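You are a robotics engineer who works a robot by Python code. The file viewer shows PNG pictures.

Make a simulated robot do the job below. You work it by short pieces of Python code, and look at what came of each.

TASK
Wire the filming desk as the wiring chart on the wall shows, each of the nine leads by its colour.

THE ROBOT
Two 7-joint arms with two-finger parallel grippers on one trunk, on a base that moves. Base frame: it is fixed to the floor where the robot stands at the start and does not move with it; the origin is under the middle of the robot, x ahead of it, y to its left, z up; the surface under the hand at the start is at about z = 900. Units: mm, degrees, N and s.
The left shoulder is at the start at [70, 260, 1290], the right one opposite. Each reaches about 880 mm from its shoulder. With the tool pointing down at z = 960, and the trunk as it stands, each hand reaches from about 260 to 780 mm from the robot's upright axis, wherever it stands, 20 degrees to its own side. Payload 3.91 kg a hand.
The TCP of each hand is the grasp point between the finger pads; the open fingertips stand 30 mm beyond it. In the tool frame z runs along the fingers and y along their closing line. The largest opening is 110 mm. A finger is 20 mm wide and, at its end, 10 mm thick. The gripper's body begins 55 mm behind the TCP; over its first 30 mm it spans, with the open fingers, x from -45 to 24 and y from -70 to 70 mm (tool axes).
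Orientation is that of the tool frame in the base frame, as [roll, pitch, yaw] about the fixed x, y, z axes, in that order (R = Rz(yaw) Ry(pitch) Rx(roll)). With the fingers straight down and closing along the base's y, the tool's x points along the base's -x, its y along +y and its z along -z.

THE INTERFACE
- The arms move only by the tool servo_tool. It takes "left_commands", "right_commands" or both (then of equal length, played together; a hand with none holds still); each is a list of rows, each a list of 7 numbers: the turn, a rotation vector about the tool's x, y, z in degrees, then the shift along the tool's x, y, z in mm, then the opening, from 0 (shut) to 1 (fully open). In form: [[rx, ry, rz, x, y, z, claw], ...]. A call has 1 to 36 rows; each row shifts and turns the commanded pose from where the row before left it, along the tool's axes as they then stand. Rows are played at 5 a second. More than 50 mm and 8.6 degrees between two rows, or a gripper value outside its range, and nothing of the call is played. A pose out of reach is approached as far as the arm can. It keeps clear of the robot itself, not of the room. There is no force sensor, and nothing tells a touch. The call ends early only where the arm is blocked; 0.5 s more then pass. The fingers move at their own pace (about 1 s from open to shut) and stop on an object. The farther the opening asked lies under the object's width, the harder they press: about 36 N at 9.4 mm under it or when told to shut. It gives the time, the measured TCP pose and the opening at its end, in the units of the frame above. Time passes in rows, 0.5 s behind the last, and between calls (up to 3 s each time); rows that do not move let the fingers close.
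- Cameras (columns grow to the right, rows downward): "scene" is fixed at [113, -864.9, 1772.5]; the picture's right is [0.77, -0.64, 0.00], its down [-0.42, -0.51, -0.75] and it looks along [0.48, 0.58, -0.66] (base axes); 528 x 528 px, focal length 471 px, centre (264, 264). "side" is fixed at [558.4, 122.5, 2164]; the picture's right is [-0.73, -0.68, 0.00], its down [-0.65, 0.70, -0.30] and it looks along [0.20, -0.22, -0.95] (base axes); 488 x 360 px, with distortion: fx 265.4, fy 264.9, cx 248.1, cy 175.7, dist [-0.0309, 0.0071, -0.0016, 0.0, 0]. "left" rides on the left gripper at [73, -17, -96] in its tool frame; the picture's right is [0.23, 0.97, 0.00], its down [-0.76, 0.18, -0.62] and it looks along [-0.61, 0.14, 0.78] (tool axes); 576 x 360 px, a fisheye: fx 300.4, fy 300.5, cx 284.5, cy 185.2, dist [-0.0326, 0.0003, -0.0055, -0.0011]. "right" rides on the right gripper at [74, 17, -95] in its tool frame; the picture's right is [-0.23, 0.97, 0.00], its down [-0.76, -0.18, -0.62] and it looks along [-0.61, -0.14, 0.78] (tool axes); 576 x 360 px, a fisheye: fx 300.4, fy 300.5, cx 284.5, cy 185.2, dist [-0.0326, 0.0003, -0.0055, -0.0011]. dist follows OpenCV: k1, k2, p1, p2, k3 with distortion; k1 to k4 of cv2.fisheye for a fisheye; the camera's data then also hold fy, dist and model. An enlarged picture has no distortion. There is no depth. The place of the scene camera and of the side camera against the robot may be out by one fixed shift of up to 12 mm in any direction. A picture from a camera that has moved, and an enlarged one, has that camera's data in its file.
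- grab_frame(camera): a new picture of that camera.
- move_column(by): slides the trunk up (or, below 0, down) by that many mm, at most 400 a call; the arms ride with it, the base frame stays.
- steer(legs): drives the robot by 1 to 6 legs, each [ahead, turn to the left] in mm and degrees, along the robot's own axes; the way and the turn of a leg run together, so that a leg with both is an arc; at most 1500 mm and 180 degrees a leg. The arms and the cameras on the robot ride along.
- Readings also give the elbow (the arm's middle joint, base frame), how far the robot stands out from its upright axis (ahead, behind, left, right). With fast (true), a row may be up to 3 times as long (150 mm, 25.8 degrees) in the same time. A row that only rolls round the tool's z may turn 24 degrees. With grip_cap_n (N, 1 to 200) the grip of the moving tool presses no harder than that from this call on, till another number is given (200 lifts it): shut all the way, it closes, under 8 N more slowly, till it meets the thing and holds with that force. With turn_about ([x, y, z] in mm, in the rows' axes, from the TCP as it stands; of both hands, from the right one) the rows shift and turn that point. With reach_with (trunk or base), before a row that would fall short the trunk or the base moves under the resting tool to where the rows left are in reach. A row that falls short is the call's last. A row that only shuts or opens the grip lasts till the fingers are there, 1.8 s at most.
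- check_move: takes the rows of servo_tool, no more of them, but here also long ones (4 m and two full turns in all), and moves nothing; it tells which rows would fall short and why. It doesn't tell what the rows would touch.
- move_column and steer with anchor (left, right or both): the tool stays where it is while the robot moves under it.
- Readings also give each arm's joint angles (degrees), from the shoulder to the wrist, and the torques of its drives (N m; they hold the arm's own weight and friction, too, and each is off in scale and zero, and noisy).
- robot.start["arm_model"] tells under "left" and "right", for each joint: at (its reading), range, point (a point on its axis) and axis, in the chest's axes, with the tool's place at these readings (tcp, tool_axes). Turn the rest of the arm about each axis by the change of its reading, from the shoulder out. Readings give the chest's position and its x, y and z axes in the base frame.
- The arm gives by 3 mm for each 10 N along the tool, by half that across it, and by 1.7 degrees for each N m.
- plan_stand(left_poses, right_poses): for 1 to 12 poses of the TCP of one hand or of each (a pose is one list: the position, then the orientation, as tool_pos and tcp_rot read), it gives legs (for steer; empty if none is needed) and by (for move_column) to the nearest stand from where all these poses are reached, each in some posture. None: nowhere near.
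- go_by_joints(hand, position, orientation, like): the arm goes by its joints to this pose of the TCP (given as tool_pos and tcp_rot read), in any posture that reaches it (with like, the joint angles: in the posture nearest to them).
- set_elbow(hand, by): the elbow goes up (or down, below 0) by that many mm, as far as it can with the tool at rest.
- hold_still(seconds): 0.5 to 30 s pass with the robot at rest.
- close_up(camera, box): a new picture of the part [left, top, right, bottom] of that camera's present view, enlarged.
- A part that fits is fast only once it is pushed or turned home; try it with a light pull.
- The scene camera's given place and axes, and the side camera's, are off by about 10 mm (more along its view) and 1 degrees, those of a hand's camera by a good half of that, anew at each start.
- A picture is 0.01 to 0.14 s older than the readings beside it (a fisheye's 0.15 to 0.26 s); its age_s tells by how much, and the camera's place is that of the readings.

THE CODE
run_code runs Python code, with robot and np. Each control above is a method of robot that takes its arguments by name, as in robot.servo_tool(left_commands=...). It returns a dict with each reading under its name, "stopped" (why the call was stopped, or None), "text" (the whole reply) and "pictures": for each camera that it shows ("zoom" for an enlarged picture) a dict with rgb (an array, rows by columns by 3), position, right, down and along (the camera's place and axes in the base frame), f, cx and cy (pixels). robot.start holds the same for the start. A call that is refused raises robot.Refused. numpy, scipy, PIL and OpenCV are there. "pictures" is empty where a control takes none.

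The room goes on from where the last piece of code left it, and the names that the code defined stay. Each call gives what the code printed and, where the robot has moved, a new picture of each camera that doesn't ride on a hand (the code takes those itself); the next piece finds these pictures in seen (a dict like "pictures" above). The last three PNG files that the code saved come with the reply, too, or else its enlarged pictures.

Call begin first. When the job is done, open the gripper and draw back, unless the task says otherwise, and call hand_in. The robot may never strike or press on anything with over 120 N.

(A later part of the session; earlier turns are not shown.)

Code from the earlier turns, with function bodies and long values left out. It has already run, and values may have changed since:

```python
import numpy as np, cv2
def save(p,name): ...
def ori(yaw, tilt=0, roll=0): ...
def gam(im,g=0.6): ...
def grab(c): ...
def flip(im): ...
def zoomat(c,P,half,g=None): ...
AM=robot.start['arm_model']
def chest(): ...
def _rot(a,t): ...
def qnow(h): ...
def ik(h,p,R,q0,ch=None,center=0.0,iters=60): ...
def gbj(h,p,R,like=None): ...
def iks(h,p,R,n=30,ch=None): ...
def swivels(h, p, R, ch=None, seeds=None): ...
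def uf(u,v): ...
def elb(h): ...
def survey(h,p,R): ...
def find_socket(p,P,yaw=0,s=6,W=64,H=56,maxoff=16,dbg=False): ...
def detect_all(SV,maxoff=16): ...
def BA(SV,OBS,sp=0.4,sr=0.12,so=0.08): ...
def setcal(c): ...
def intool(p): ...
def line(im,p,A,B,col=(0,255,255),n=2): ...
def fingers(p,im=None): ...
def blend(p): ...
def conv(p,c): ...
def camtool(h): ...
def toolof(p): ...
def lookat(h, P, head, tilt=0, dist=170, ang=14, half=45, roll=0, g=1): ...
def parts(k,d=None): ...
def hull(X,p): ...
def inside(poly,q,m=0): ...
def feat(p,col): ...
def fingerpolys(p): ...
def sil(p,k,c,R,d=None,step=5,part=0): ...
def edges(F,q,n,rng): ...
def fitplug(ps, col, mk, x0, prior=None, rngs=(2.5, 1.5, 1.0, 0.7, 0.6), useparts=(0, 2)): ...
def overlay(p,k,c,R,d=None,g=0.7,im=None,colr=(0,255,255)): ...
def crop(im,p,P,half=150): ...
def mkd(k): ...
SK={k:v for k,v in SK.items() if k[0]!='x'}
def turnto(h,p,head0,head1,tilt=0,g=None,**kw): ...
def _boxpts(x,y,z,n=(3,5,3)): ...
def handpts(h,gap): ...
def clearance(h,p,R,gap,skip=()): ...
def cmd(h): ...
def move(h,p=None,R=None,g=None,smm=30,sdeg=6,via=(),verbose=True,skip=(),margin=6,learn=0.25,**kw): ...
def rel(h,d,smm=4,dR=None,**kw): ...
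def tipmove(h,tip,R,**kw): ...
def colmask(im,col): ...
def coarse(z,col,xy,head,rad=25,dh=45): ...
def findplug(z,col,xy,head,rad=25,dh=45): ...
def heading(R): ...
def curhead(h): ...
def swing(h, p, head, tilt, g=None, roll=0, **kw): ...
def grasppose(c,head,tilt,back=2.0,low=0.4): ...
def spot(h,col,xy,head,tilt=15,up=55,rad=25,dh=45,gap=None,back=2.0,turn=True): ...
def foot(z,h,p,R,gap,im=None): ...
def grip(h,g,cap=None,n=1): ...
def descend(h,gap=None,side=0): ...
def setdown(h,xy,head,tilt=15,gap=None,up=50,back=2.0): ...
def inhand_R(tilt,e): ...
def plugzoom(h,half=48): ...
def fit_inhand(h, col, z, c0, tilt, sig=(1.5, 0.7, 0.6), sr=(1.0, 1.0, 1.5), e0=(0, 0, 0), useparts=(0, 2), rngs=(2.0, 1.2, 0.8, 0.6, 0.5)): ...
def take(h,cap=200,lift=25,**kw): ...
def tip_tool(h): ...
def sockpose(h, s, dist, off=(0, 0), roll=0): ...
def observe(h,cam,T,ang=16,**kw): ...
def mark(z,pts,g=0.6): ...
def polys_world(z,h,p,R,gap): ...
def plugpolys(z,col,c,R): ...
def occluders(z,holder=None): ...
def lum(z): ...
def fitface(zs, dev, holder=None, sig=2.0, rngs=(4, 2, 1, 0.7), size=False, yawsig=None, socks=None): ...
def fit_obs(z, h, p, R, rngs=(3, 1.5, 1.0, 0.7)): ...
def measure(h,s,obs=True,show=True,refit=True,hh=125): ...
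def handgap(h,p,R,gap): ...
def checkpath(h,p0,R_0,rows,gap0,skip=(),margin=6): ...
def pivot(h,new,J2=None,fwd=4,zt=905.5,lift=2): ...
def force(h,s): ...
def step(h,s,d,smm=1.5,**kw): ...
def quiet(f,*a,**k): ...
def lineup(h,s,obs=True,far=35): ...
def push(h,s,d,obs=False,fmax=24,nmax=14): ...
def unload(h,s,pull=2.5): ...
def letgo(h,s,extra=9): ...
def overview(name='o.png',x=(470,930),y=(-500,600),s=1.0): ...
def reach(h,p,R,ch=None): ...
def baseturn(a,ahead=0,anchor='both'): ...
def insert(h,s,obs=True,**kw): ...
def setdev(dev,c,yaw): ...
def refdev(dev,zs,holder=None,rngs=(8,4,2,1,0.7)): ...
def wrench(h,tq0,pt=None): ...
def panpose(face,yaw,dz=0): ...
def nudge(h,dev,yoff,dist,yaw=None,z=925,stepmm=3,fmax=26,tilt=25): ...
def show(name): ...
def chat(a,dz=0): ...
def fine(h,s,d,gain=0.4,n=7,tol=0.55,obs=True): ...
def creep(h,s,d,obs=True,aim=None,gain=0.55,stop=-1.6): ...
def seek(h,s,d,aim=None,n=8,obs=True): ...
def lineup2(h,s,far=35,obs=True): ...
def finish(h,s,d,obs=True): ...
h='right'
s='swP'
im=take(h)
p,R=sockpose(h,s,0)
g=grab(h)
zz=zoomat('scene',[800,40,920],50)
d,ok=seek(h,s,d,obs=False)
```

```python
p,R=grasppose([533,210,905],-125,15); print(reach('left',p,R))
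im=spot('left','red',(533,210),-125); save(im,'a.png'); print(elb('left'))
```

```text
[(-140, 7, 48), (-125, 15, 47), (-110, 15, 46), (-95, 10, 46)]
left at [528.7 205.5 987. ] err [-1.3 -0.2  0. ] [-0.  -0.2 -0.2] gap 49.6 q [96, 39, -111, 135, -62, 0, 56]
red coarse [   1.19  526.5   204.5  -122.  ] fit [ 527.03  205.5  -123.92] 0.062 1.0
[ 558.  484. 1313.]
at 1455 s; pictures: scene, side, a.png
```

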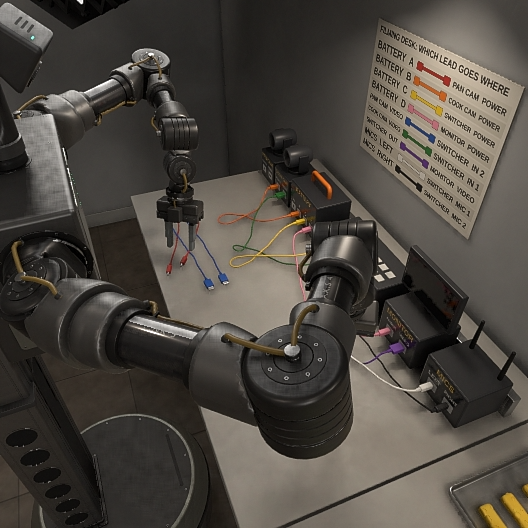

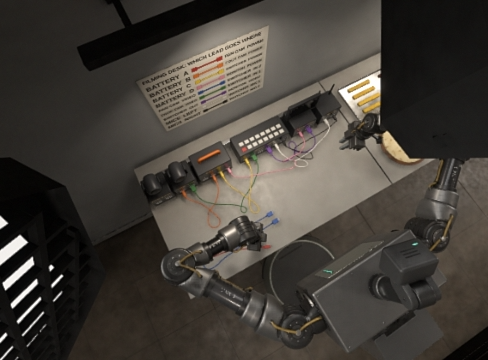

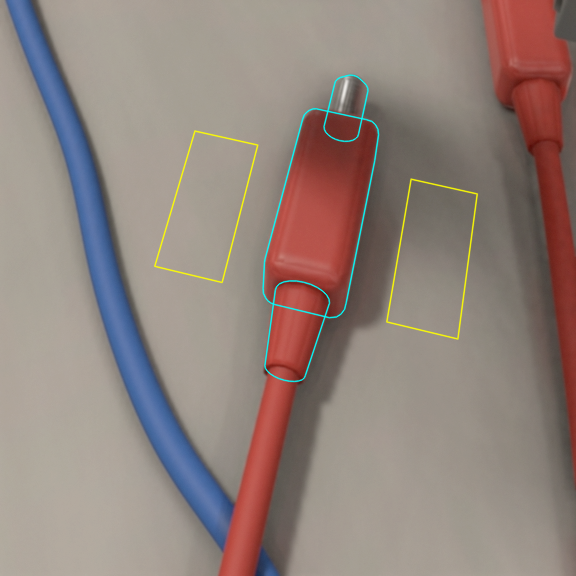

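```python
h='left'; s='A'
im=take(h); save(im,'a.png')
swing(h,[620,260,1030],-85,15,smm=15)
swing(h,[730,300,1030],-30,15,smm=15); print(elb(h))
swing(h,[815,298,1000],0,15,smm=12); print(elb(h))
baseturn(4,anchor='left')
observe('right',np.array([760,-50,1090.]),SK[s])
p,R=sockpose(h,s,0); print(clearance(h,p+[10,0,0],R,11)[:4])
d=lineup2(h,s,far=25); d=measure(h,s); print(qnow(h))
```

```text
left gap 23.3 [529.16 205.42 986.8 ]
left at [533.  212.4 931.9] err [ 0.5 -1.2 -0.1] [-0.2  0.1 -0.1] gap 23.3 q [88, 39, -113, 129, -60, -7, 49]
left gap 11.0 [533.36 212.1  932.  ]
left gap 10.8 [533.36 212.1  932.  ]
left in hand [ 0.08  0.05  0.14 -0.1  -0.26  0.08] c [-1.88  0.05 27.72] 0.079 1.0
left in hand [ 0.   -0.04  0.04 -0.2  -0.48  0.19] c [-1.9   0.01 27.68] 0.052 1.0
left at [ 619.2  257.4 1029.7] err [-0.8 -2.6 -0.3] [0.1 0.2 0.1] gap 10.8 q [102, 48, -107, 125, -64, 5, 79]
left at [ 730.6  298.7 1030.1] err [ 0.6 -1.3  0.1] [ 0.  -0.1  0.2] gap 10.8 q [101, 44, -107, 107, -66, -3, 120]
[ 530.  517. 1329.]
left at [ 815.5  298.8 1000. ] err [0.5 0.8 0. ] [-0.2 -0.2  0.1] gap 10.8 q [96, 33, -107, 85, -66, -6, 140]
[ 578.  456. 1315.]
base None [ 192.   -0. 1288.] heading 6.0 [array([-1., -0.,  0.]), array([20., 36., -0.])] [ 565.  441. 1306.] [ 542. -522. 1360.] []
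right gap 110.1 [ 726.75 -277.65 1097.1 ]
right at [ 826.1   41.9 1070.2] err [-0.9 -1.1  1. ] [-0.2  0.1 -0.3] gap 110.1 q [89, 25, -96, 93, -39, -10, 98]
  elbow [ 653. -343. 1283.] head 62 tilt 46
[(np.float64(4.625346500139912), 'finger', 'bat'), (np.float64(12.87127027552765), 'body', 'bat'), (np.float64(21.409412935480066), 'finger', 'cook'), (np.float64(23.067537548540514), 'body', 'cookhead')]
left in hand [ 0.    0.04  0.01 -0.29 -0.6   0.2 ] c [-1.9   0.05 27.67] 0.054 1.0
 own   [-9.14  1.95 -0.11] face [ 0.78 -0.64 -0.46] 71 0.04 1.0
 watch [-10.23   2.59   0.41] face [ 0.89 -0.64 -0.89] 96 0.03 plug [-1.24 -0.56  0.87] 132 0.1
 tip - hole [-10.32   2.07   0.69]   plug angles [ 0.07 -0.16  0.03]
  creep [-8.8   0.05  0.01]
  creep [-6.82 -0.62 -0.21]
  creep [-5.23 -0.1   0.51]
  creep [-4.04 -0.42 -0.09]
  creep [-1.96  0.41  0.82]
left in hand [-0.    0.02  0.   -0.29 -0.58  0.2 ] c [-1.89  0.03 27.68] 0.063 1.0
 own   [-0.52  0.18 -0.09] face [ 0.09 -0.52  0.44] 68 0.04 1.0
 watch [-1.87  0.9   0.33] face [ 0.73 -0.54 -0.76] 92 0.03 plug [-1.52 -0.46  0.79] 125 0.08
 tip - hole [-1.92  0.29  0.78]   plug angles [ 0.09 -0.19  0.06]
[  90.2   18.3 -108.4   59.5  -62.4    0.4  128.2]
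at 1483 s; pictures: scene, side, a.png, m.png
```

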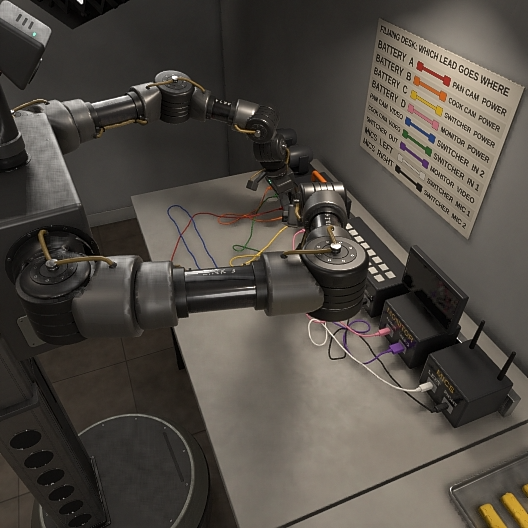

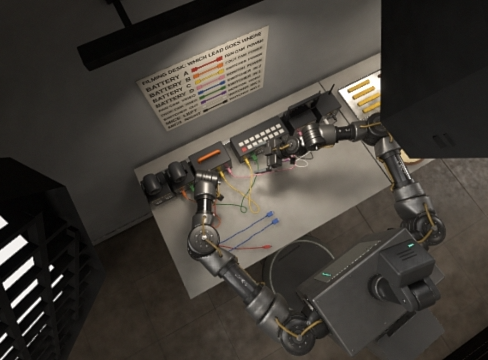

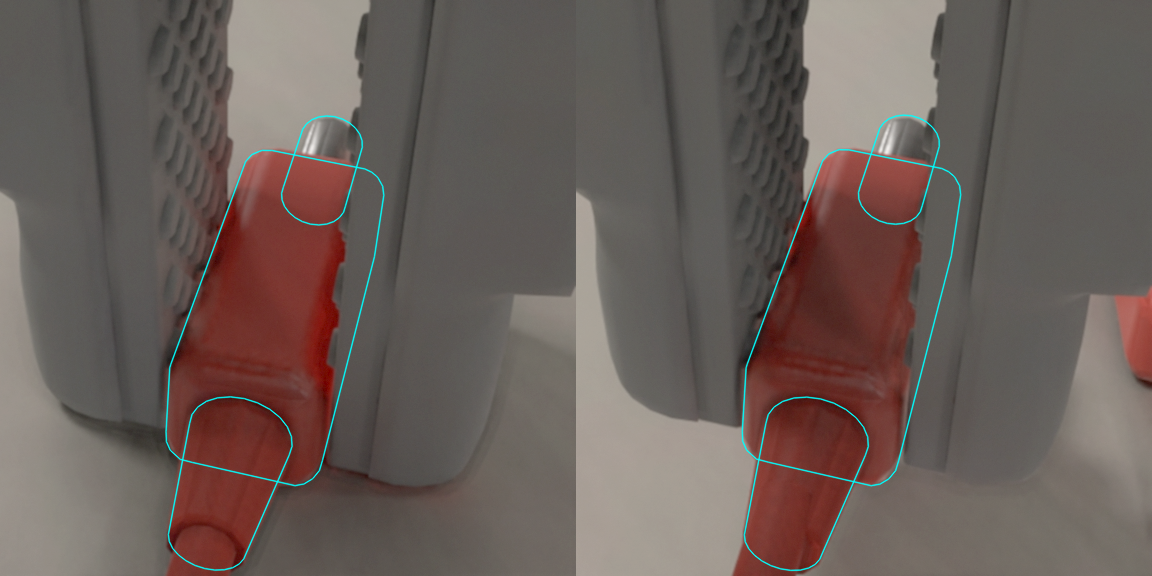

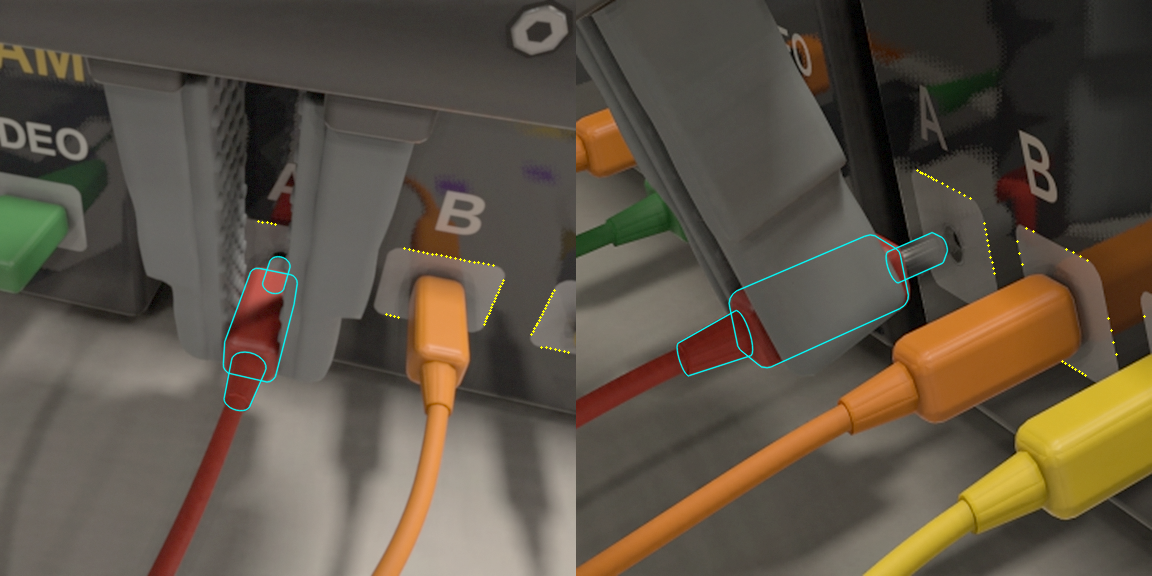

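```python
d,ok=seek(h,s,d); print(ok,qnow(h))
if ok and finish(h,s,d):
    swing('right',[740,-280,1100],70,15)
    swing('left',[790,100,1100],-40,15)
    z=overview()
```

```text
seek [0.55 0.14 0.25] F [ 1.6  1.2 -0.8]
  seek [0.71 0.09 0.34] F [ 1.9  0.3 -0.9]
  seek [1.03 0.03 0.36] F [ 2.4 -0.3 -1.3]
  seek [1.34 0.04 0.4 ] F [ 3.7  0.7 -1.5]
  seek [1.34 0.05 0.42] F [ 2.6 -0.2 -0.4]
  seek [1.3  0.05 0.42] F [ 1.6 -0.  -0.6]
  seek [1.36 0.05 0.4 ] F [ 2.2 -0.2 -1.1]
  seek [1.79 0.07 0.38] F [ 3.6 -0.8 -3. ]
True [  90.    17.1 -108.7   56.9  -62.5    1.5  127. ]
  push [3.27 0.07 0.33] F [ 6.1 -0.2 -3.1]
  push [4.45 0.08 0.37] F [ 9.9 -0.7 -3.2]
  push [8.45 0.04 0.13] F [ 8.6 -1.5 -4.1]
  push [8.65 0.05 0.16] F [13.1  0.3 -2.7]
seated
  pulled [8.65 0.06 0.22] F [-3.  -0.3 -3.7]
right at [ 738.9 -278.1 1100.9] err [-1.1  1.9  0.9] [-0.  -0.3 -0.1] gap 110.1 q [110, 54, -104, 108, -73, 14, 82]
left at [ 792.4  100.3 1100. ] err [2.4 0.3 0. ] [-0.2  0.2  0. ] gap 20.8 q [105, 9, -103, 81, -68, 10, 118]
at 1506 s; pictures: scene, side, m.png, b.png, o.png
```

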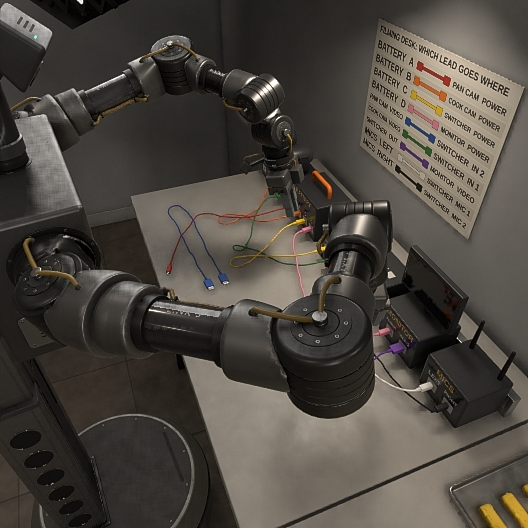

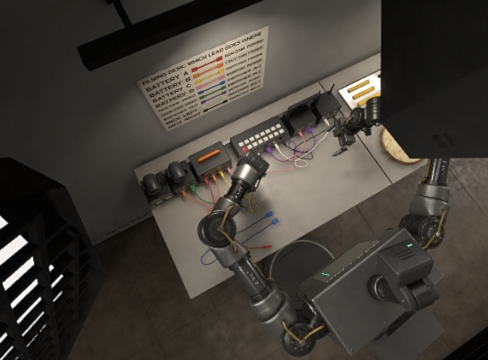

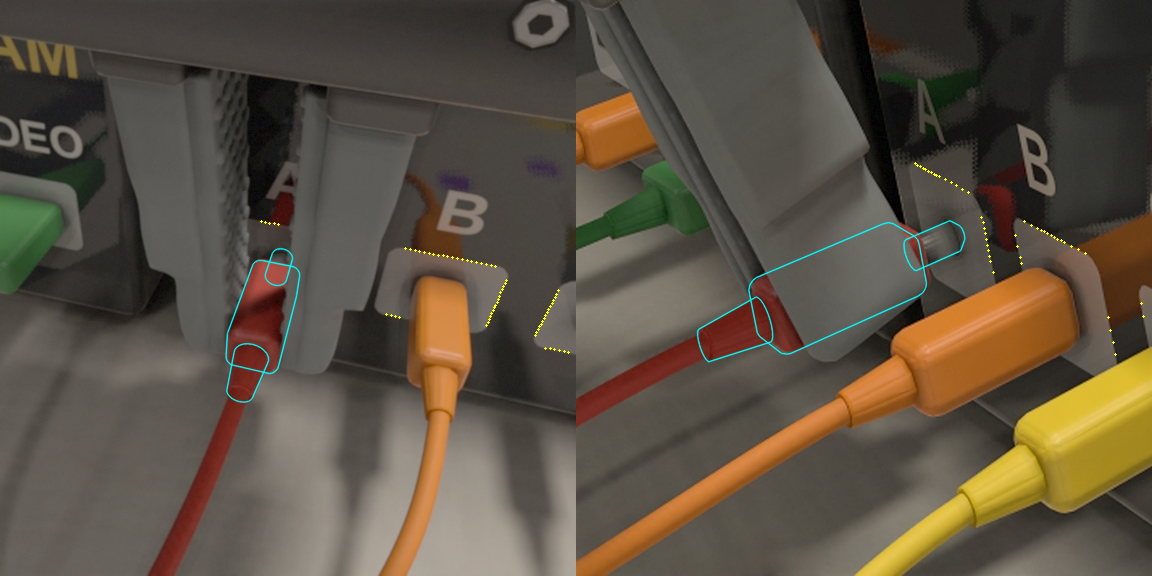

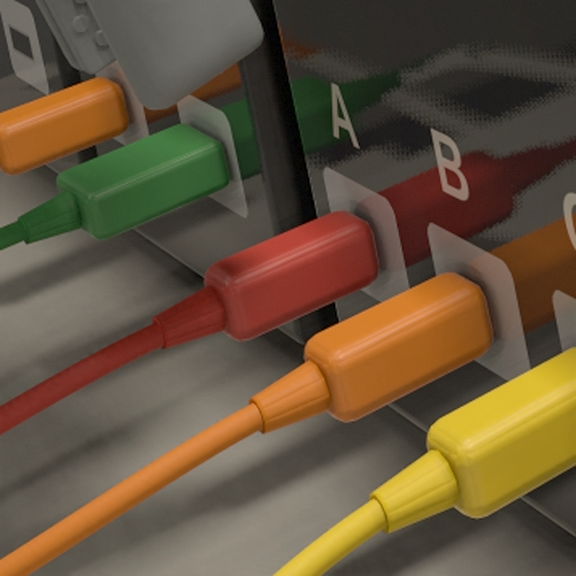

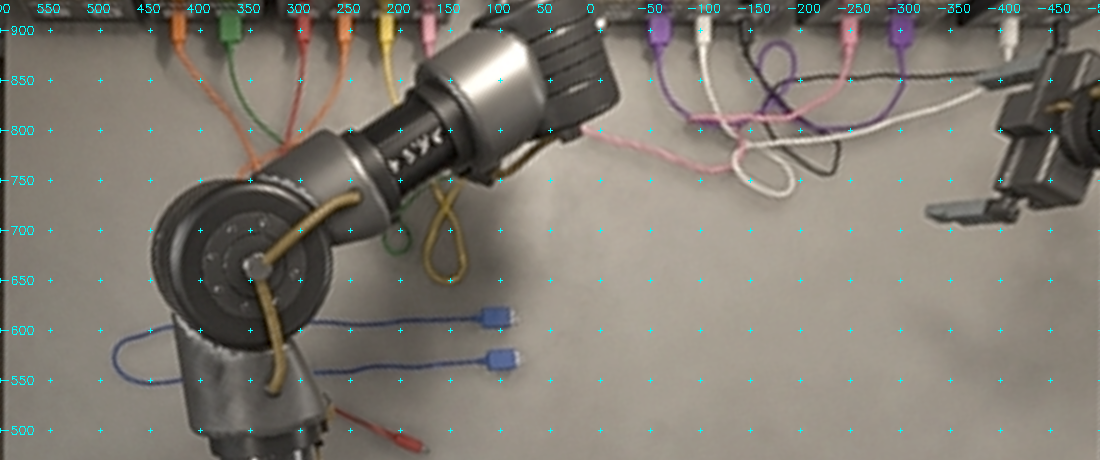

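```python
swing('right',[700,-330,1110],70,15)
baseturn(-13,anchor='left')
im=spot('left','blue',(608,100),-90); save(im,'a.png'); print(elb('left'))
```

```text
right at [ 699.2 -328.9 1108.4] err [-0.8  1.1 -1.6] [-0.  -0.   0.3] gap 110.1 q [118, 63, -112, 115, -73, 16, 79]
base None [ 191.   -1. 1288.] heading -7.2 [array([-1., -2., -0.]), array([ -87., -106.,    1.])] [ 647.  358. 1377.] [ 367. -612. 1369.] []
left at [606.3  96.3 987.9] err [-1.7  1.6  0.9] [-0.2 -0.1  0. ] gap 49.9 q [93, 34, -106, 130, -62, -11, 100]
blue coarse [  1.2 607.5 100.  -87. ] fit [607.2  100.49 -87.42] 0.038 1.0
[ 647.  388. 1297.]
at 1513 s; pictures: scene, side, a.png
```

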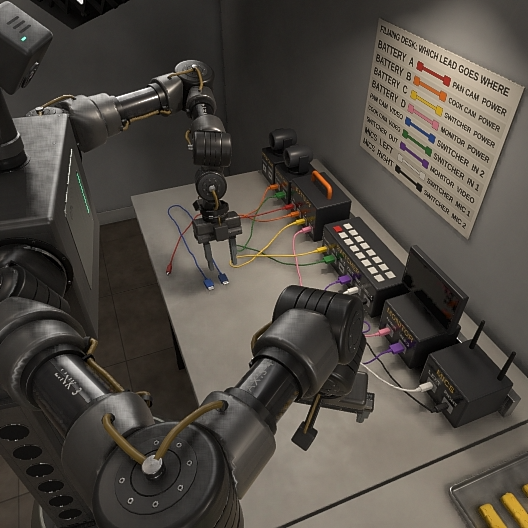

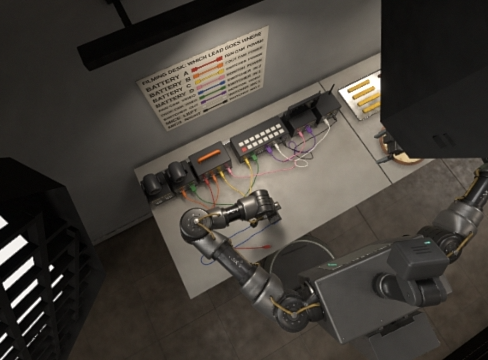

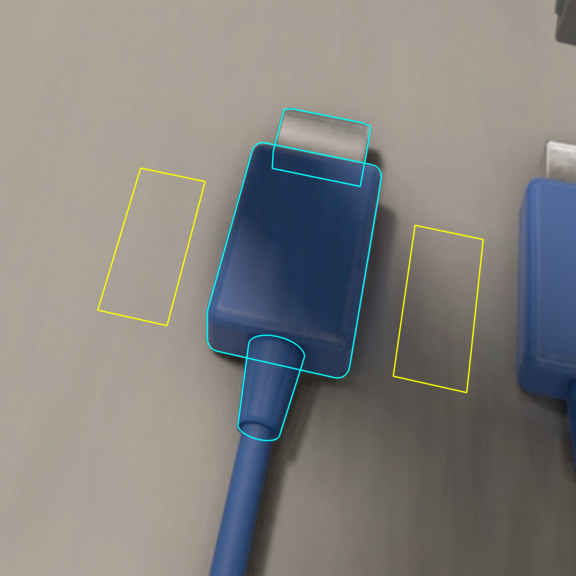

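```python
h='left'; s='in2'
im=take(h); save(im,'a.png')
swing(h,[630,0,1060],-85,15,smm=15)
swing(h,[650,-100,1130],-80,15,smm=15)
zz=zoomat('scene',[590,260,905],60); save(gam(zz,0.8),'b.png')
```

```text
left gap 31.7 [607.27  96.47 990.  ]
left at [606.7 111.6 931. ] err [-0.   1.3 -1. ] [ 0.4  0.1 -0. ] gap 31.7 q [85, 35, -109, 126, -60, -18, 95]
left gap 19.2 [606.15 111.49 932.9 ]
left gap 18.5 [606.27 111.43 933.  ]
left in hand [ 0.37  0.12  0.05  0.07  0.11 -0.24] c [-4.06  0.12 29.49] 0.065 1.0
left in hand [ 0.   -0.01 -0.01  0.07  0.19 -0.06] c [-4.06  0.11 29.51] 0.042 1.0
left at [ 631.7    0.2 1059.2] err [ 1.7  0.2 -0.8] [ 0.1 -0.3  0.2] gap 18.5 q [100, 19, -98, 121, -68, -1, 114]
left at [ 650.7 -100.5 1131. ] err [ 0.7 -0.5  1. ] [-0.   0.1 -0.1] gap 18.5 q [106, 5, -93, 103, -71, 9, 118]
at 1525 s; pictures: scene, side, a.png, b.png
```

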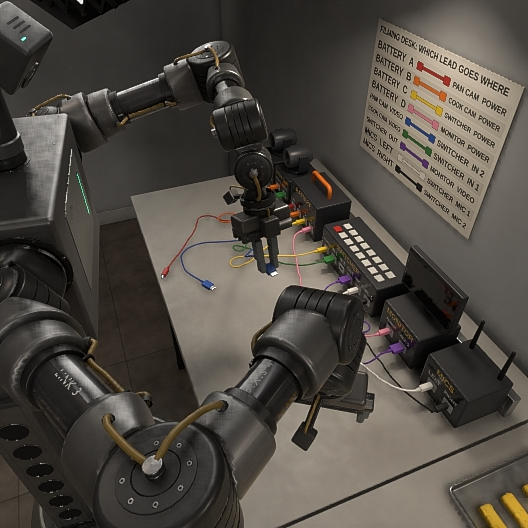

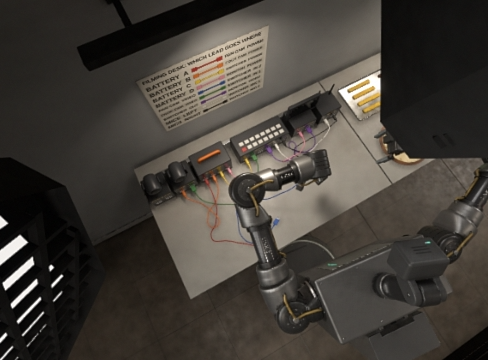

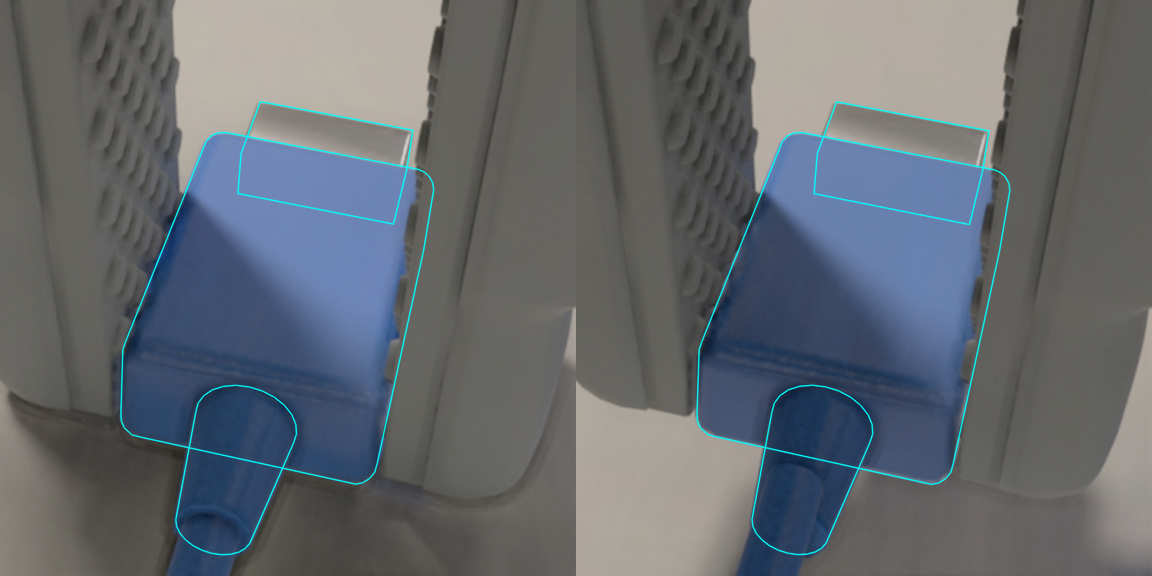

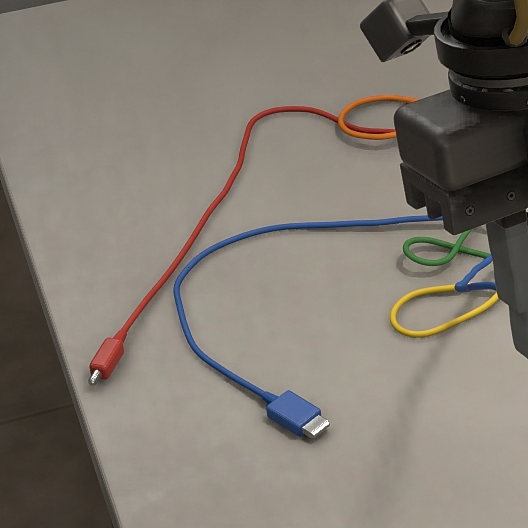

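```python
swing(h,[760,-40,1070],-40,15,smm=15)
swing(h,[815,-8,1005],-8,15,smm=12); print(qnow(h))
observe('right',np.array([750,-330,1090.]),SK[s])
p,R=sockpose(h,s,0); print(clearance(h,p+[10,0,0],R,19)[:4],reach(h,p,R))
g=grab(h); save(flip(gam(g,0.7)),'b.png')
d=lineup2(h,s,far=25); d=measure(h,s); print(qnow(h))
```

```text
left at [ 757.5  -38.9 1069.1] err [-2.5  1.1 -0.9] [-0.   0.   0.1] gap 18.5 q [102, 9, -102, 92, -70, 0, 141]
left at [ 815.8   -7.7 1004.9] err [ 0.8  0.3 -0.1] [-0.2  0.3 -0.3] gap 18.5 q [95, 7, -105, 78, -72, -6, 160]
[  94.8    7.1 -105.    77.6  -71.5   -6.1  159.8]
right gap 110.1 [ 611.67 -435.1  1108.9 ]
right at [ 825.  -242.1 1067.7] err [ 3.5 -1.2  0.5] [-0.1 -0.  -0.3] gap 110.1 q [91, 38, -100, 86, -37, 14, 78]
  elbow [ 520. -512. 1295.] head 59 tilt 45
[(np.float64(7.011959957497254), 'finger', 'sw'), (np.float64(30.24649065275217), 'body', 'sw'), (np.float64(33.463360364035), 'finger', 'desk'), (np.float64(87.1625373108763), 'body', 'bat')] [(-140, 7, 176), (-125, 21, 165), (-110, 17, 156), (-95, 9, 148), (-80, 3, 141), (-5, 0, 101)]
left in hand [ 0.05  0.03  0.05  0.09  0.25 -0.08] c [-4.12  0.14 29.47] 0.065 1.0
 own   [-11.21   0.45  -1.29] face [ 1.3  -0.22 -0.28] 109 0.07 1.0
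 watch [-11.69   0.91  -0.73] face [ 0.61  0.01 -0.06] 154 0.02 plug [-0.62 -0.61 -0.14] 146 0.08
 tip - hole [-11.93   0.39  -0.63]   plug angles [0.13 0.08 0.07]
  creep [-10.13  -0.56   0.34]
  creep [-7.91 -0.67  0.48]
  creep [-6.36  0.21 -0.35]
  creep [-4.3  -0.49 -0.5 ]
  creep [-2.98  1.25 -0.06]
  creep [-0.38  0.53 -0.13]
left in hand [ 0.04  0.02  0.04  0.12  0.26 -0.11] c [-4.11  0.13 29.47] 0.07 1.0
 own   [ 0.38  0.66 -0.7 ] face [ 1.84  0.33 -0.12] 95 0.05 0.99
 watch [-0.03  1.06 -0.24] face [ 0.4  -0.02  0.16] 85 0.03 plug [-0.53 -0.5  -0.12] 140 0.05
 tip - hole [-0.25  0.61 -0.14]   plug angles [0.13 0.05 0.01]
[  88.9    1.1 -108.2   56.9  -67.6   -4.8  154.9]
at 1545 s; pictures: scene, side, b.png, m.png
```

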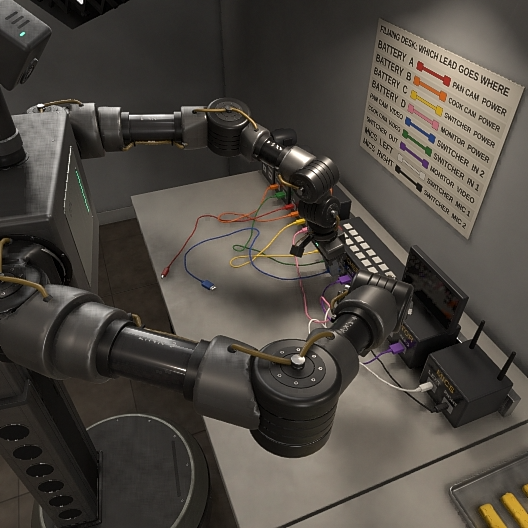

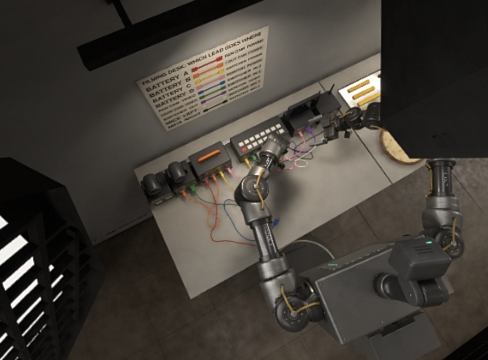

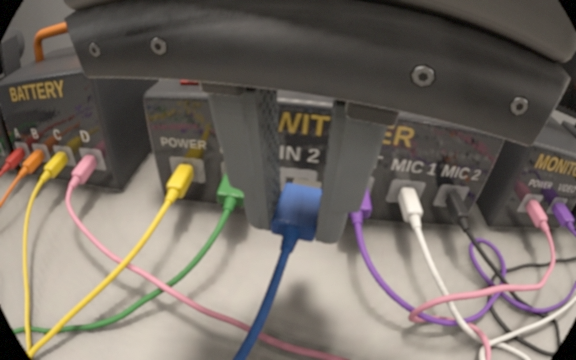

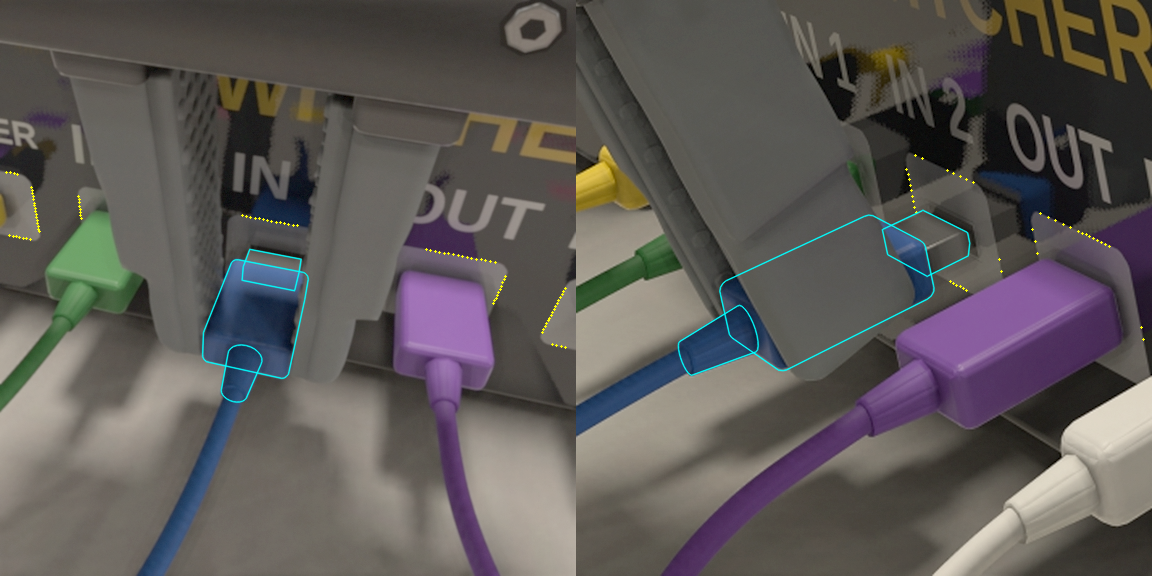

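```python
d,ok=seek(h,s,d); print(ok,qnow(h))
if ok and finish(h,s,d):
    swing('right',[700,-380,1110],70,15)
    swing('left',[760,-20,1100],-50,15)
    baseturn(12,anchor=None)
    z=overview()
```

```text
seek [ 0.71 -0.4  -0.04] F [ 0.6 -0.8  2.4]
  seek [ 1.22 -0.49 -0.03] F [ 2.6 -0.4  2.8]
  seek [ 1.25 -0.49 -0.03] F [ 2.6 -0.5  3.5]
  seek [ 1.64 -0.33  0.03] F [1.8 0.3 6.8]
True [  88.8    0.6 -108.3   55.2  -67.7   -3.8  153.9]
  push [ 3.19 -0.07 -0.04] F [ 6.4 -1.1  4.1]
  push [4.08 0.04 0.02] F [ 8.2 -0.4  5.1]
  push [ 7.85 -0.03 -0.08] F [ 8.2 -0.6  3.1]
  push [ 8.77 -0.03 -0.1 ] F [10.3 -1.3  5.9]
  push [ 8.78 -0.04 -0.09] F [15.5 -1.6  2.9]
seated
  pulled [ 8.82 -0.07 -0.04] F [-2.4  0.8  3.4]
right at [ 702.  -383.4 1109.4] err [ 2.  -3.4 -0.6] [-0.3  0.  -0.1] gap 110.1 q [112, 46, -112, 97, -68, 21, 66]
left at [ 761.1  -21.3 1099.7] err [ 1.1 -1.3 -0.3] [-0.  -0.1  0. ] gap 28.9 q [105, 13, -101, 94, -70, 4, 130]
base None [ 192.   -2. 1292.] heading 4.5 [array([ -9., 117.,   0.]), array([ 65., 113.,  -1.])] [ 599.  351. 1383.] [ 569. -486. 1388.] []
at 1567 s; pictures: scene, side, m.png, b.png, o.png
```

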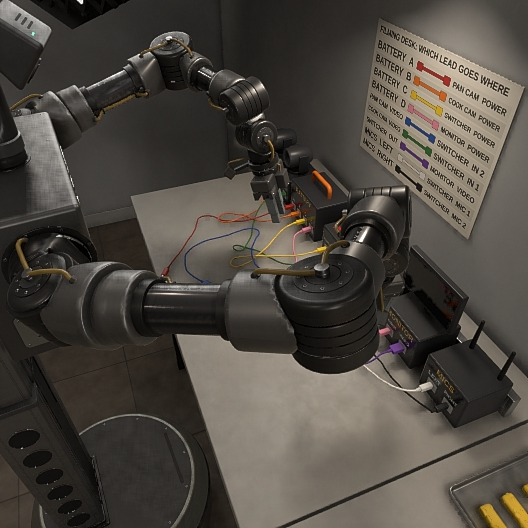

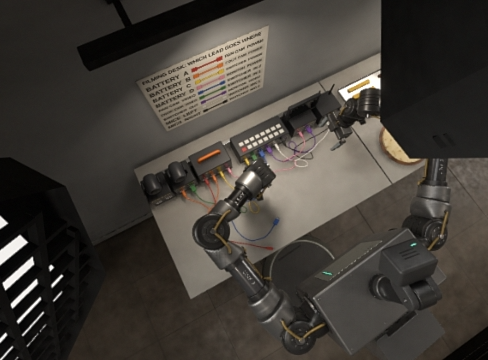

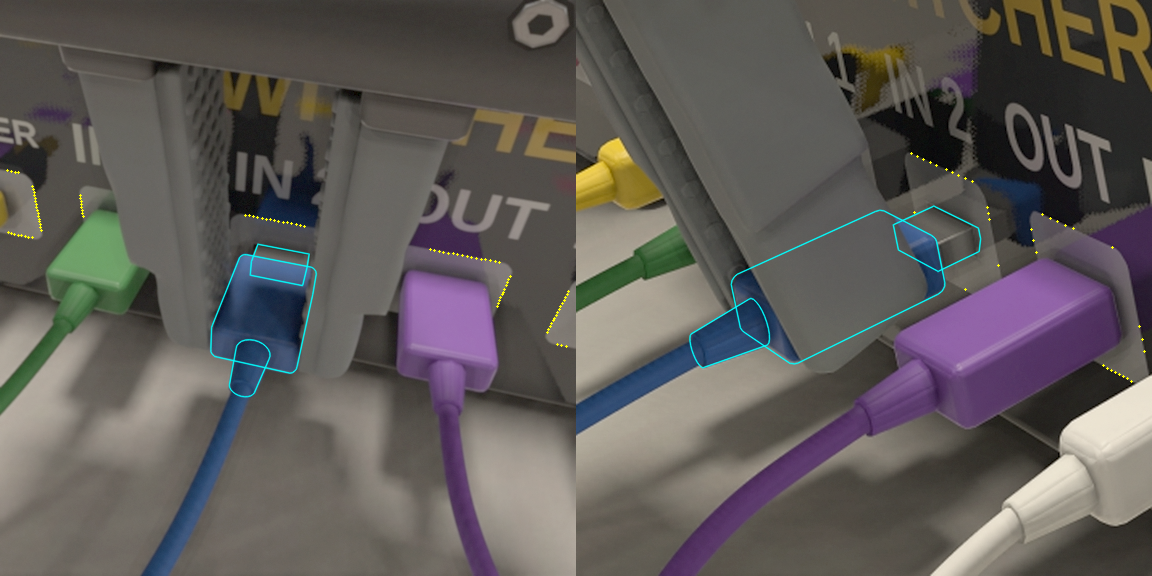

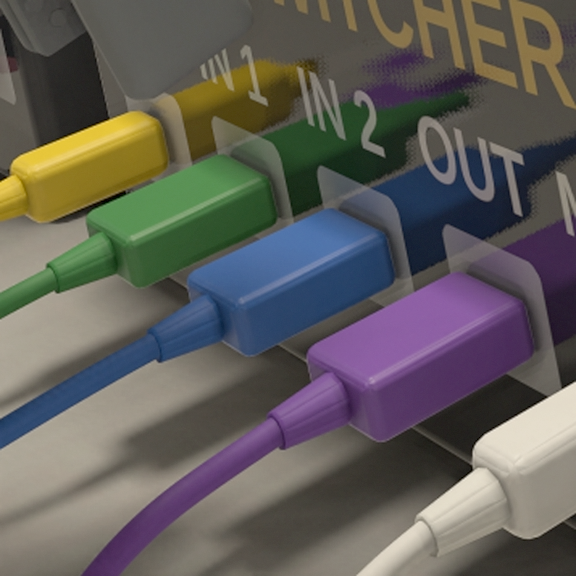

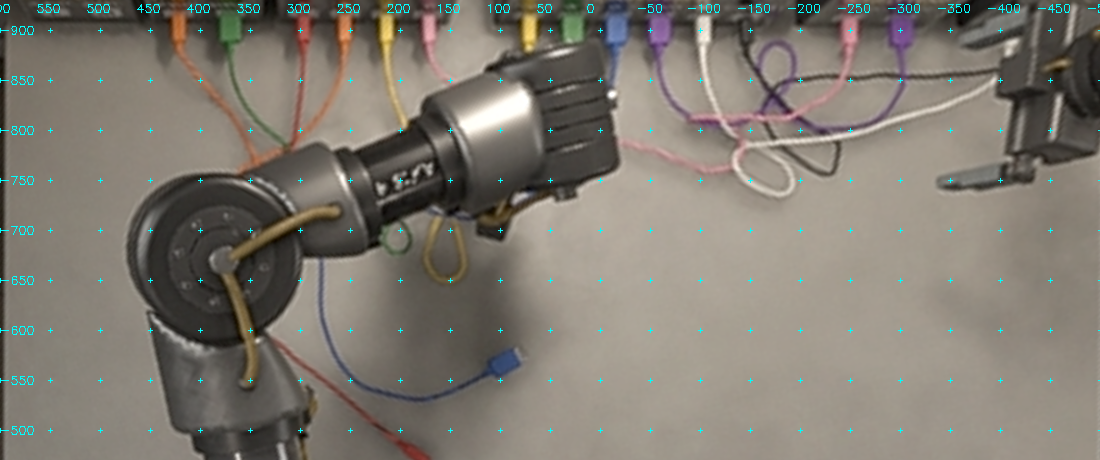

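```python
c,C=chest()
p,R=grasppose([474,187,905],-125,18)
for a in(-5,5,12,20): print(a,reach('left',p,R,chat(a)), reach('left',p+[0,0,55],R,chat(a)))
print(AM['left']['range'])
R=ori(0,18)
for s_ in('panP','panV'):
    p=SK[s_]-30*R[:,2]+[-5,0,0]
    for a in(3,8,12,18): print(s_,a,[(int(q[2]),int(m),int(q[3]),e.round().tolist()) for q,m,e in swivels('left',p,R,chat(a)) if m>0 and -126<q[2]<-94])
```

```text
-5 [(-140, 1, 53), (-125, 1, 56), (-110, 1, 57), (-95, 0, 58)] []
5 [(-140, 7, 52), (-125, 9, 52), (-110, 9, 53), (-95, 9, 53)] [(-140, 4, 57), (-125, 3, 59), (-110, 3, 60), (-95, 3, 61)]
12 [(-140, 7, 50), (-125, 15, 49), (-110, 15, 49), (-95, 9, 48)] [(-140, 7, 55), (-125, 10, 55), (-110, 10, 55), (-95, 9, 56)]
20 [(-140, 7, 48), (-125, 22, 46), (-110, 22, 44), (-95, 8, 42)] [(-140, 7, 52), (-125, 17, 51), (-110, 17, 50), (-95, 10, 49)]
[[-66.0, 170.0], [-23.0, 147.0], [-147.0, 147.0], [2.0, 144.0], [-84.0, 84.0], [-115.0, 115.0], [-172.0, 172.0]]
panP 3 [(-125, 22, 35, [572.0, 458.0, 1274.0]), (-110, 23, 25, [578.0, 445.0, 1257.0])]
panP 8 []
panP 12 []
panP 18 []
panV 3 [(-125, 22, 48, [570.0, 463.0, 1291.0]), (-110, 27, 44, [568.0, 464.0, 1272.0]), (-95, 20, 39, [568.0, 463.0, 1255.0])]
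panV 8 [(-125, 22, 34, [567.0, 429.0, 1273.0]), (-110, 21, 23, [572.0, 413.0, 1255.0])]
panV 12 []
panV 18 []
at 1567 s; pictures: none, as the robot has not moved
```

```python
swing('right',[700,-380,1110],70,15)
baseturn(11.5,anchor=None)
im=spot('left','red',(474,187),-125,tilt=18,up=45); save(im,'a.png'); print(elb('left'))
```

```text
right at [ 699.8 -380.  1110.8] err [-0.2  0.   0.8] [0.2 0.1 0.1] gap 110.1 q [117, 66, -112, 109, -75, 17, 69]
base None [ 191.   -2. 1291.] heading 15.8 [array([-30., 106.,   2.]), array([ 64., 105.,  -2.])] [ 522.  424. 1382.] [ 584. -506. 1362.] []
left at [470.6 183.5 976.5] err [-1.3 -0.4 -0.5] [-0.  -0.2  0.1] gap 49.6 q [92, 22, -108, 131, -60, 0, 56]
red coarse [   1.19  468.    175.5  -126.  ] fit [ 468.93  177.21 -126.19] 0.08 1.0
[ 505.  478. 1293.]
at 1574 s; pictures: scene, side, a.png
```

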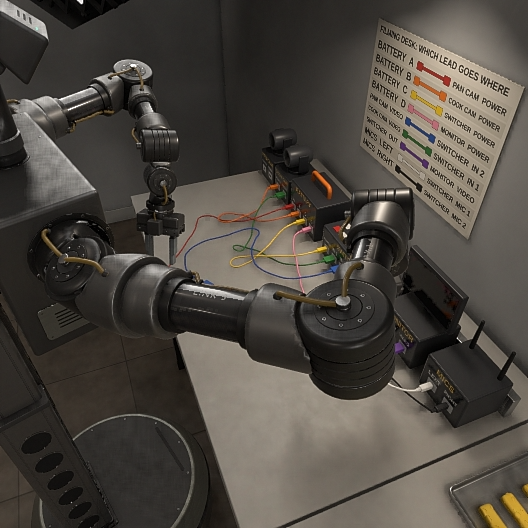

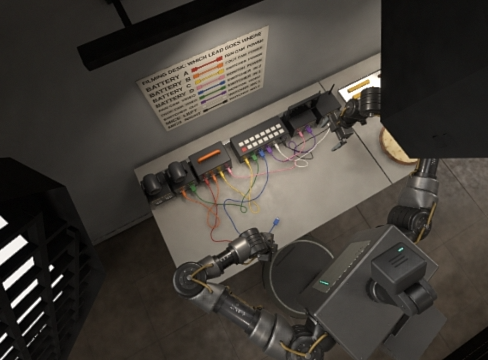

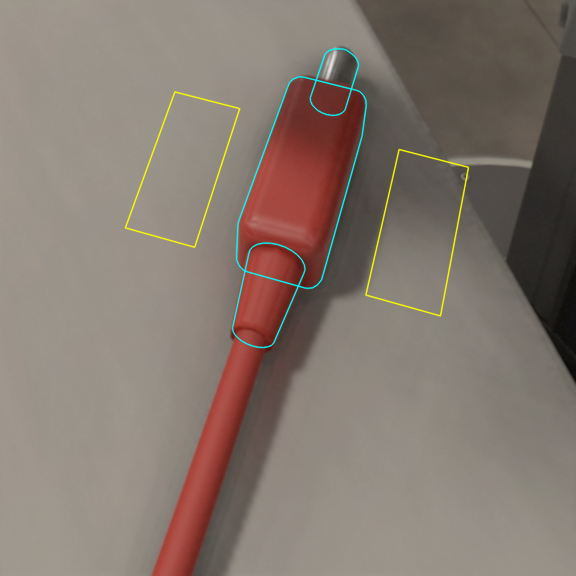

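```python
h='left'; s='panP'
im=take(h); save(im,'a.png')
swing(h,[560,260,1030],-110,18,smm=15); print(elb(h))
swing(h,[680,400,1060],-60,18,smm=15); print(elb(h))
swing(h,[770,470,1020],-20,18,smm=15); print(elb(h))
baseturn(-10,anchor='left')
swing(h,[815,520,995],0,18,smm=15); print(elb(h))
baseturn(-7,anchor='left')
z=overview(y=(-100,620),s=1.5)
```

```text
left gap 24.1 [471.13 183.47 976.5 ]
left at [476.4 187.3 931.2] err [ 0.8  1.  -0.8] [-0.1 -0.1 -0.1] gap 24.1 q [87, 21, -112, 126, -58, -4, 48]
left gap 11.4 [476.63 187.84 931.2 ]
left gap 10.8 [476.75 187.78 931.2 ]
left in hand [-1.63  0.06 -0.11 -0.13 -0.39  0.14] c [-2.59  0.06 28.28] 0.087 0.99
left in hand [-0.02  0.02  0.04 -0.17 -0.69  0.23] c [-2.58  0.08 28.24] 0.054 1.0
left at [ 558.7  261.  1029.8] err [-1.3  1.  -0.2] [ 0.1 -0.   0.1] gap 10.8 q [101, 32, -107, 118, -62, 14, 51]
[ 456.  528. 1338.]
left at [ 678.8  401.3 1057.4] err [-1.2  1.3 -2.6] [ 0.  -0.   0.1] gap 10.8 q [102, 40, -106, 93, -64, 15, 70]
[ 421.  565. 1341.]
left at [ 771.2  470.4 1019.3] err [ 1.2  0.4 -0.7] [0.2 0.2 0.1] gap 10.8 q [95, 32, -104, 68, -62, 8, 92]
[ 462.  531. 1308.]
base None [ 192.   -0. 1289.] heading 5.8 [array([ 0.,  0., -0.]), array([-57., -95.,   0.])] [ 469.  564. 1310.] [ 487. -569. 1360.] []
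left at [815.6 519.8 995.4] err [ 0.6 -0.2  0.4] [ 0.1 -0.2  0.1] gap 10.8 q [91, 44, -103, 63, -62, 2, 105]
[ 500.  537. 1288.]
base None [ 192.   -0. 1292.] heading -1.3 [array([ 1., -1.,  0.]), array([-50., -60.,   1.])] [ 507.  553. 1290.] [ 416. -599. 1361.] []
at 1594 s; pictures: scene, side, a.png, o.png
```

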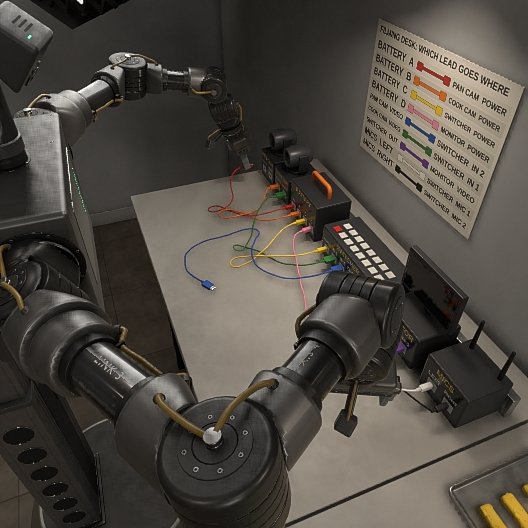

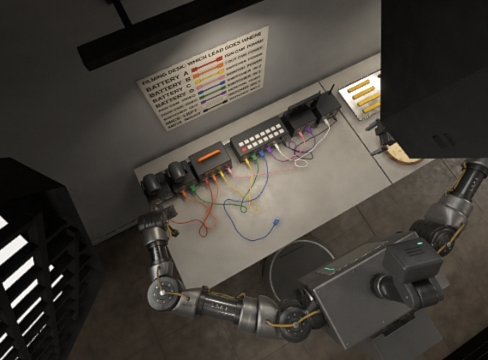

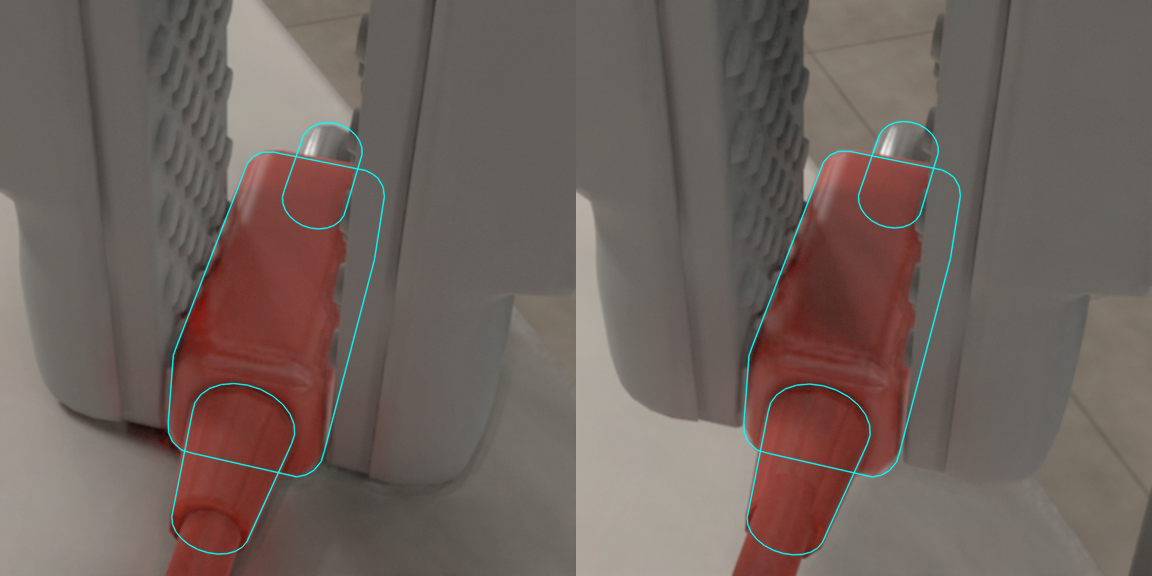

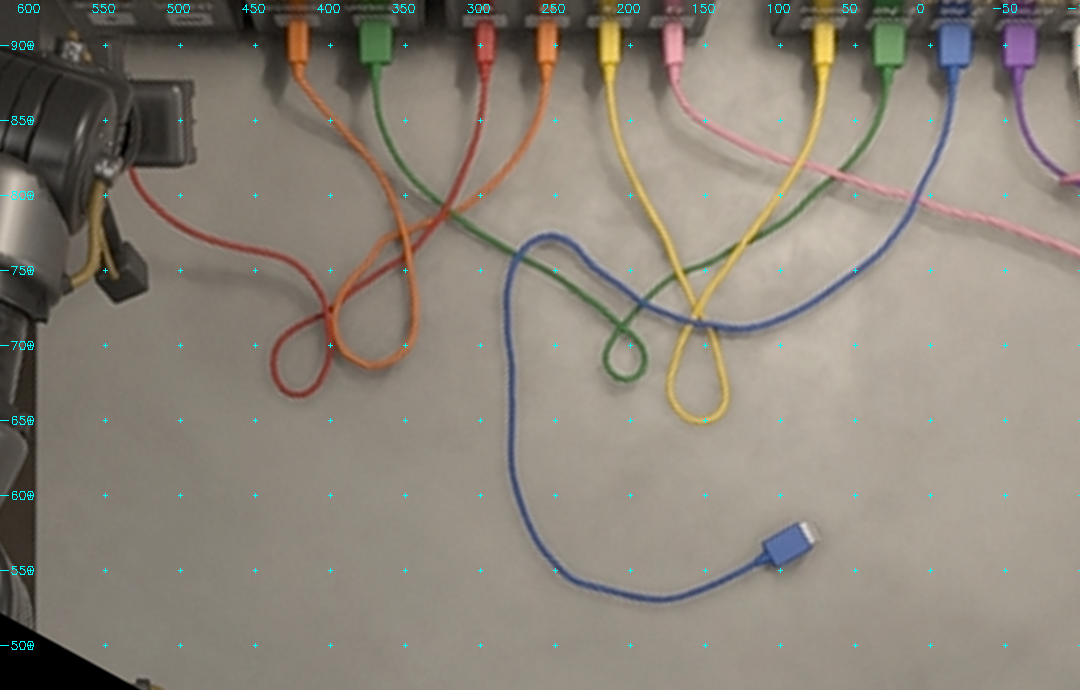

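```python
observe('right',np.array([720,-100,1100.]),SK[s])
p,R=sockpose(h,s,0); print(clearance(h,p+[10,0,0],R,11)[:4],reach(h,p+[20,0,0],R))
d=lineup2(h,s,far=25); d=measure(h,s); print(qnow(h),elb(h))
```

```text
right gap 110.1 [ 658.49 -428.82 1110.  ]
right at [ 780.4   -1.1 1094. ] err [ 2.7 -2.2 -2.1] [0.  0.  0.1] gap 110.1 q [90, 27, -98, 100, -28, -4, 92]
  elbow [ 606. -414. 1286.] head 68 tilt 54
[(np.float64(5.380733056869985), 'finger', 'pan'), (np.float64(9.243667368749641), 'body', 'panhead'), (np.float64(31.339475413641374), 'body', 'pan'), (np.float64(32.41156484882765), 'finger', 'desk')] [(-140, 7, 118), (-125, 22, 107), (-110, 26, 97), (-95, 20, 87), (-80, 15, 78), (-65, 12, 70), (-50, 11, 63), (-35, 11, 57), (-20, 12, 51), (-5, 14, 44), (10, 18, 36), (25, 29, 18)]
left in hand [-0.01 -0.05 -0.01 -0.05 -0.88  0.25] c [-2.56  0.03 28.24] 0.089 1.0
 own   [-9.75  1.06 -0.31] face [-1.13  0.54  0.94] 78 0.03 1.0
 watch [-11.05   1.78   1.22] face [-1.56 -0.08 -0.24] 137 0.03 plug [-1.44 -1.58 -2.79] 96 0.14
 tip - hole [-11.37   1.02   1.1 ]   plug angles [0.26 0.19 0.22]
  creep [-9.32 -0.93  0.88]
  creep [-8.07  0.09 -0.53]
  creep [-5.48 -0.45 -0.14]
  creep [-3.97 -0.19  0.43]
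  creep [-1.75  0.18  0.09]
left in hand [-0.02 -0.04 -0.01 -0.03 -0.9   0.25] c [-2.56  0.03 28.24] 0.071 1.0
 own   [-0.22  0.16 -1.26] face [-1.41 -0.55  0.88] 77 0.03 1.0
 watch [-1.29  0.85  0.3 ] face [-1.56 -0.07 -0.36] 128 0.03 plug [-1.22 -1.62 -2.89] 93 0.16
 tip - hole [-1.66  0.13  0.1 ]   plug angles [0.27 0.16 0.21]
[  87.8   47.2 -105.2   50.6  -58.6    7.1   99.2] [ 553.  509. 1270.]
at 1608 s; pictures: scene, side, m.png
```

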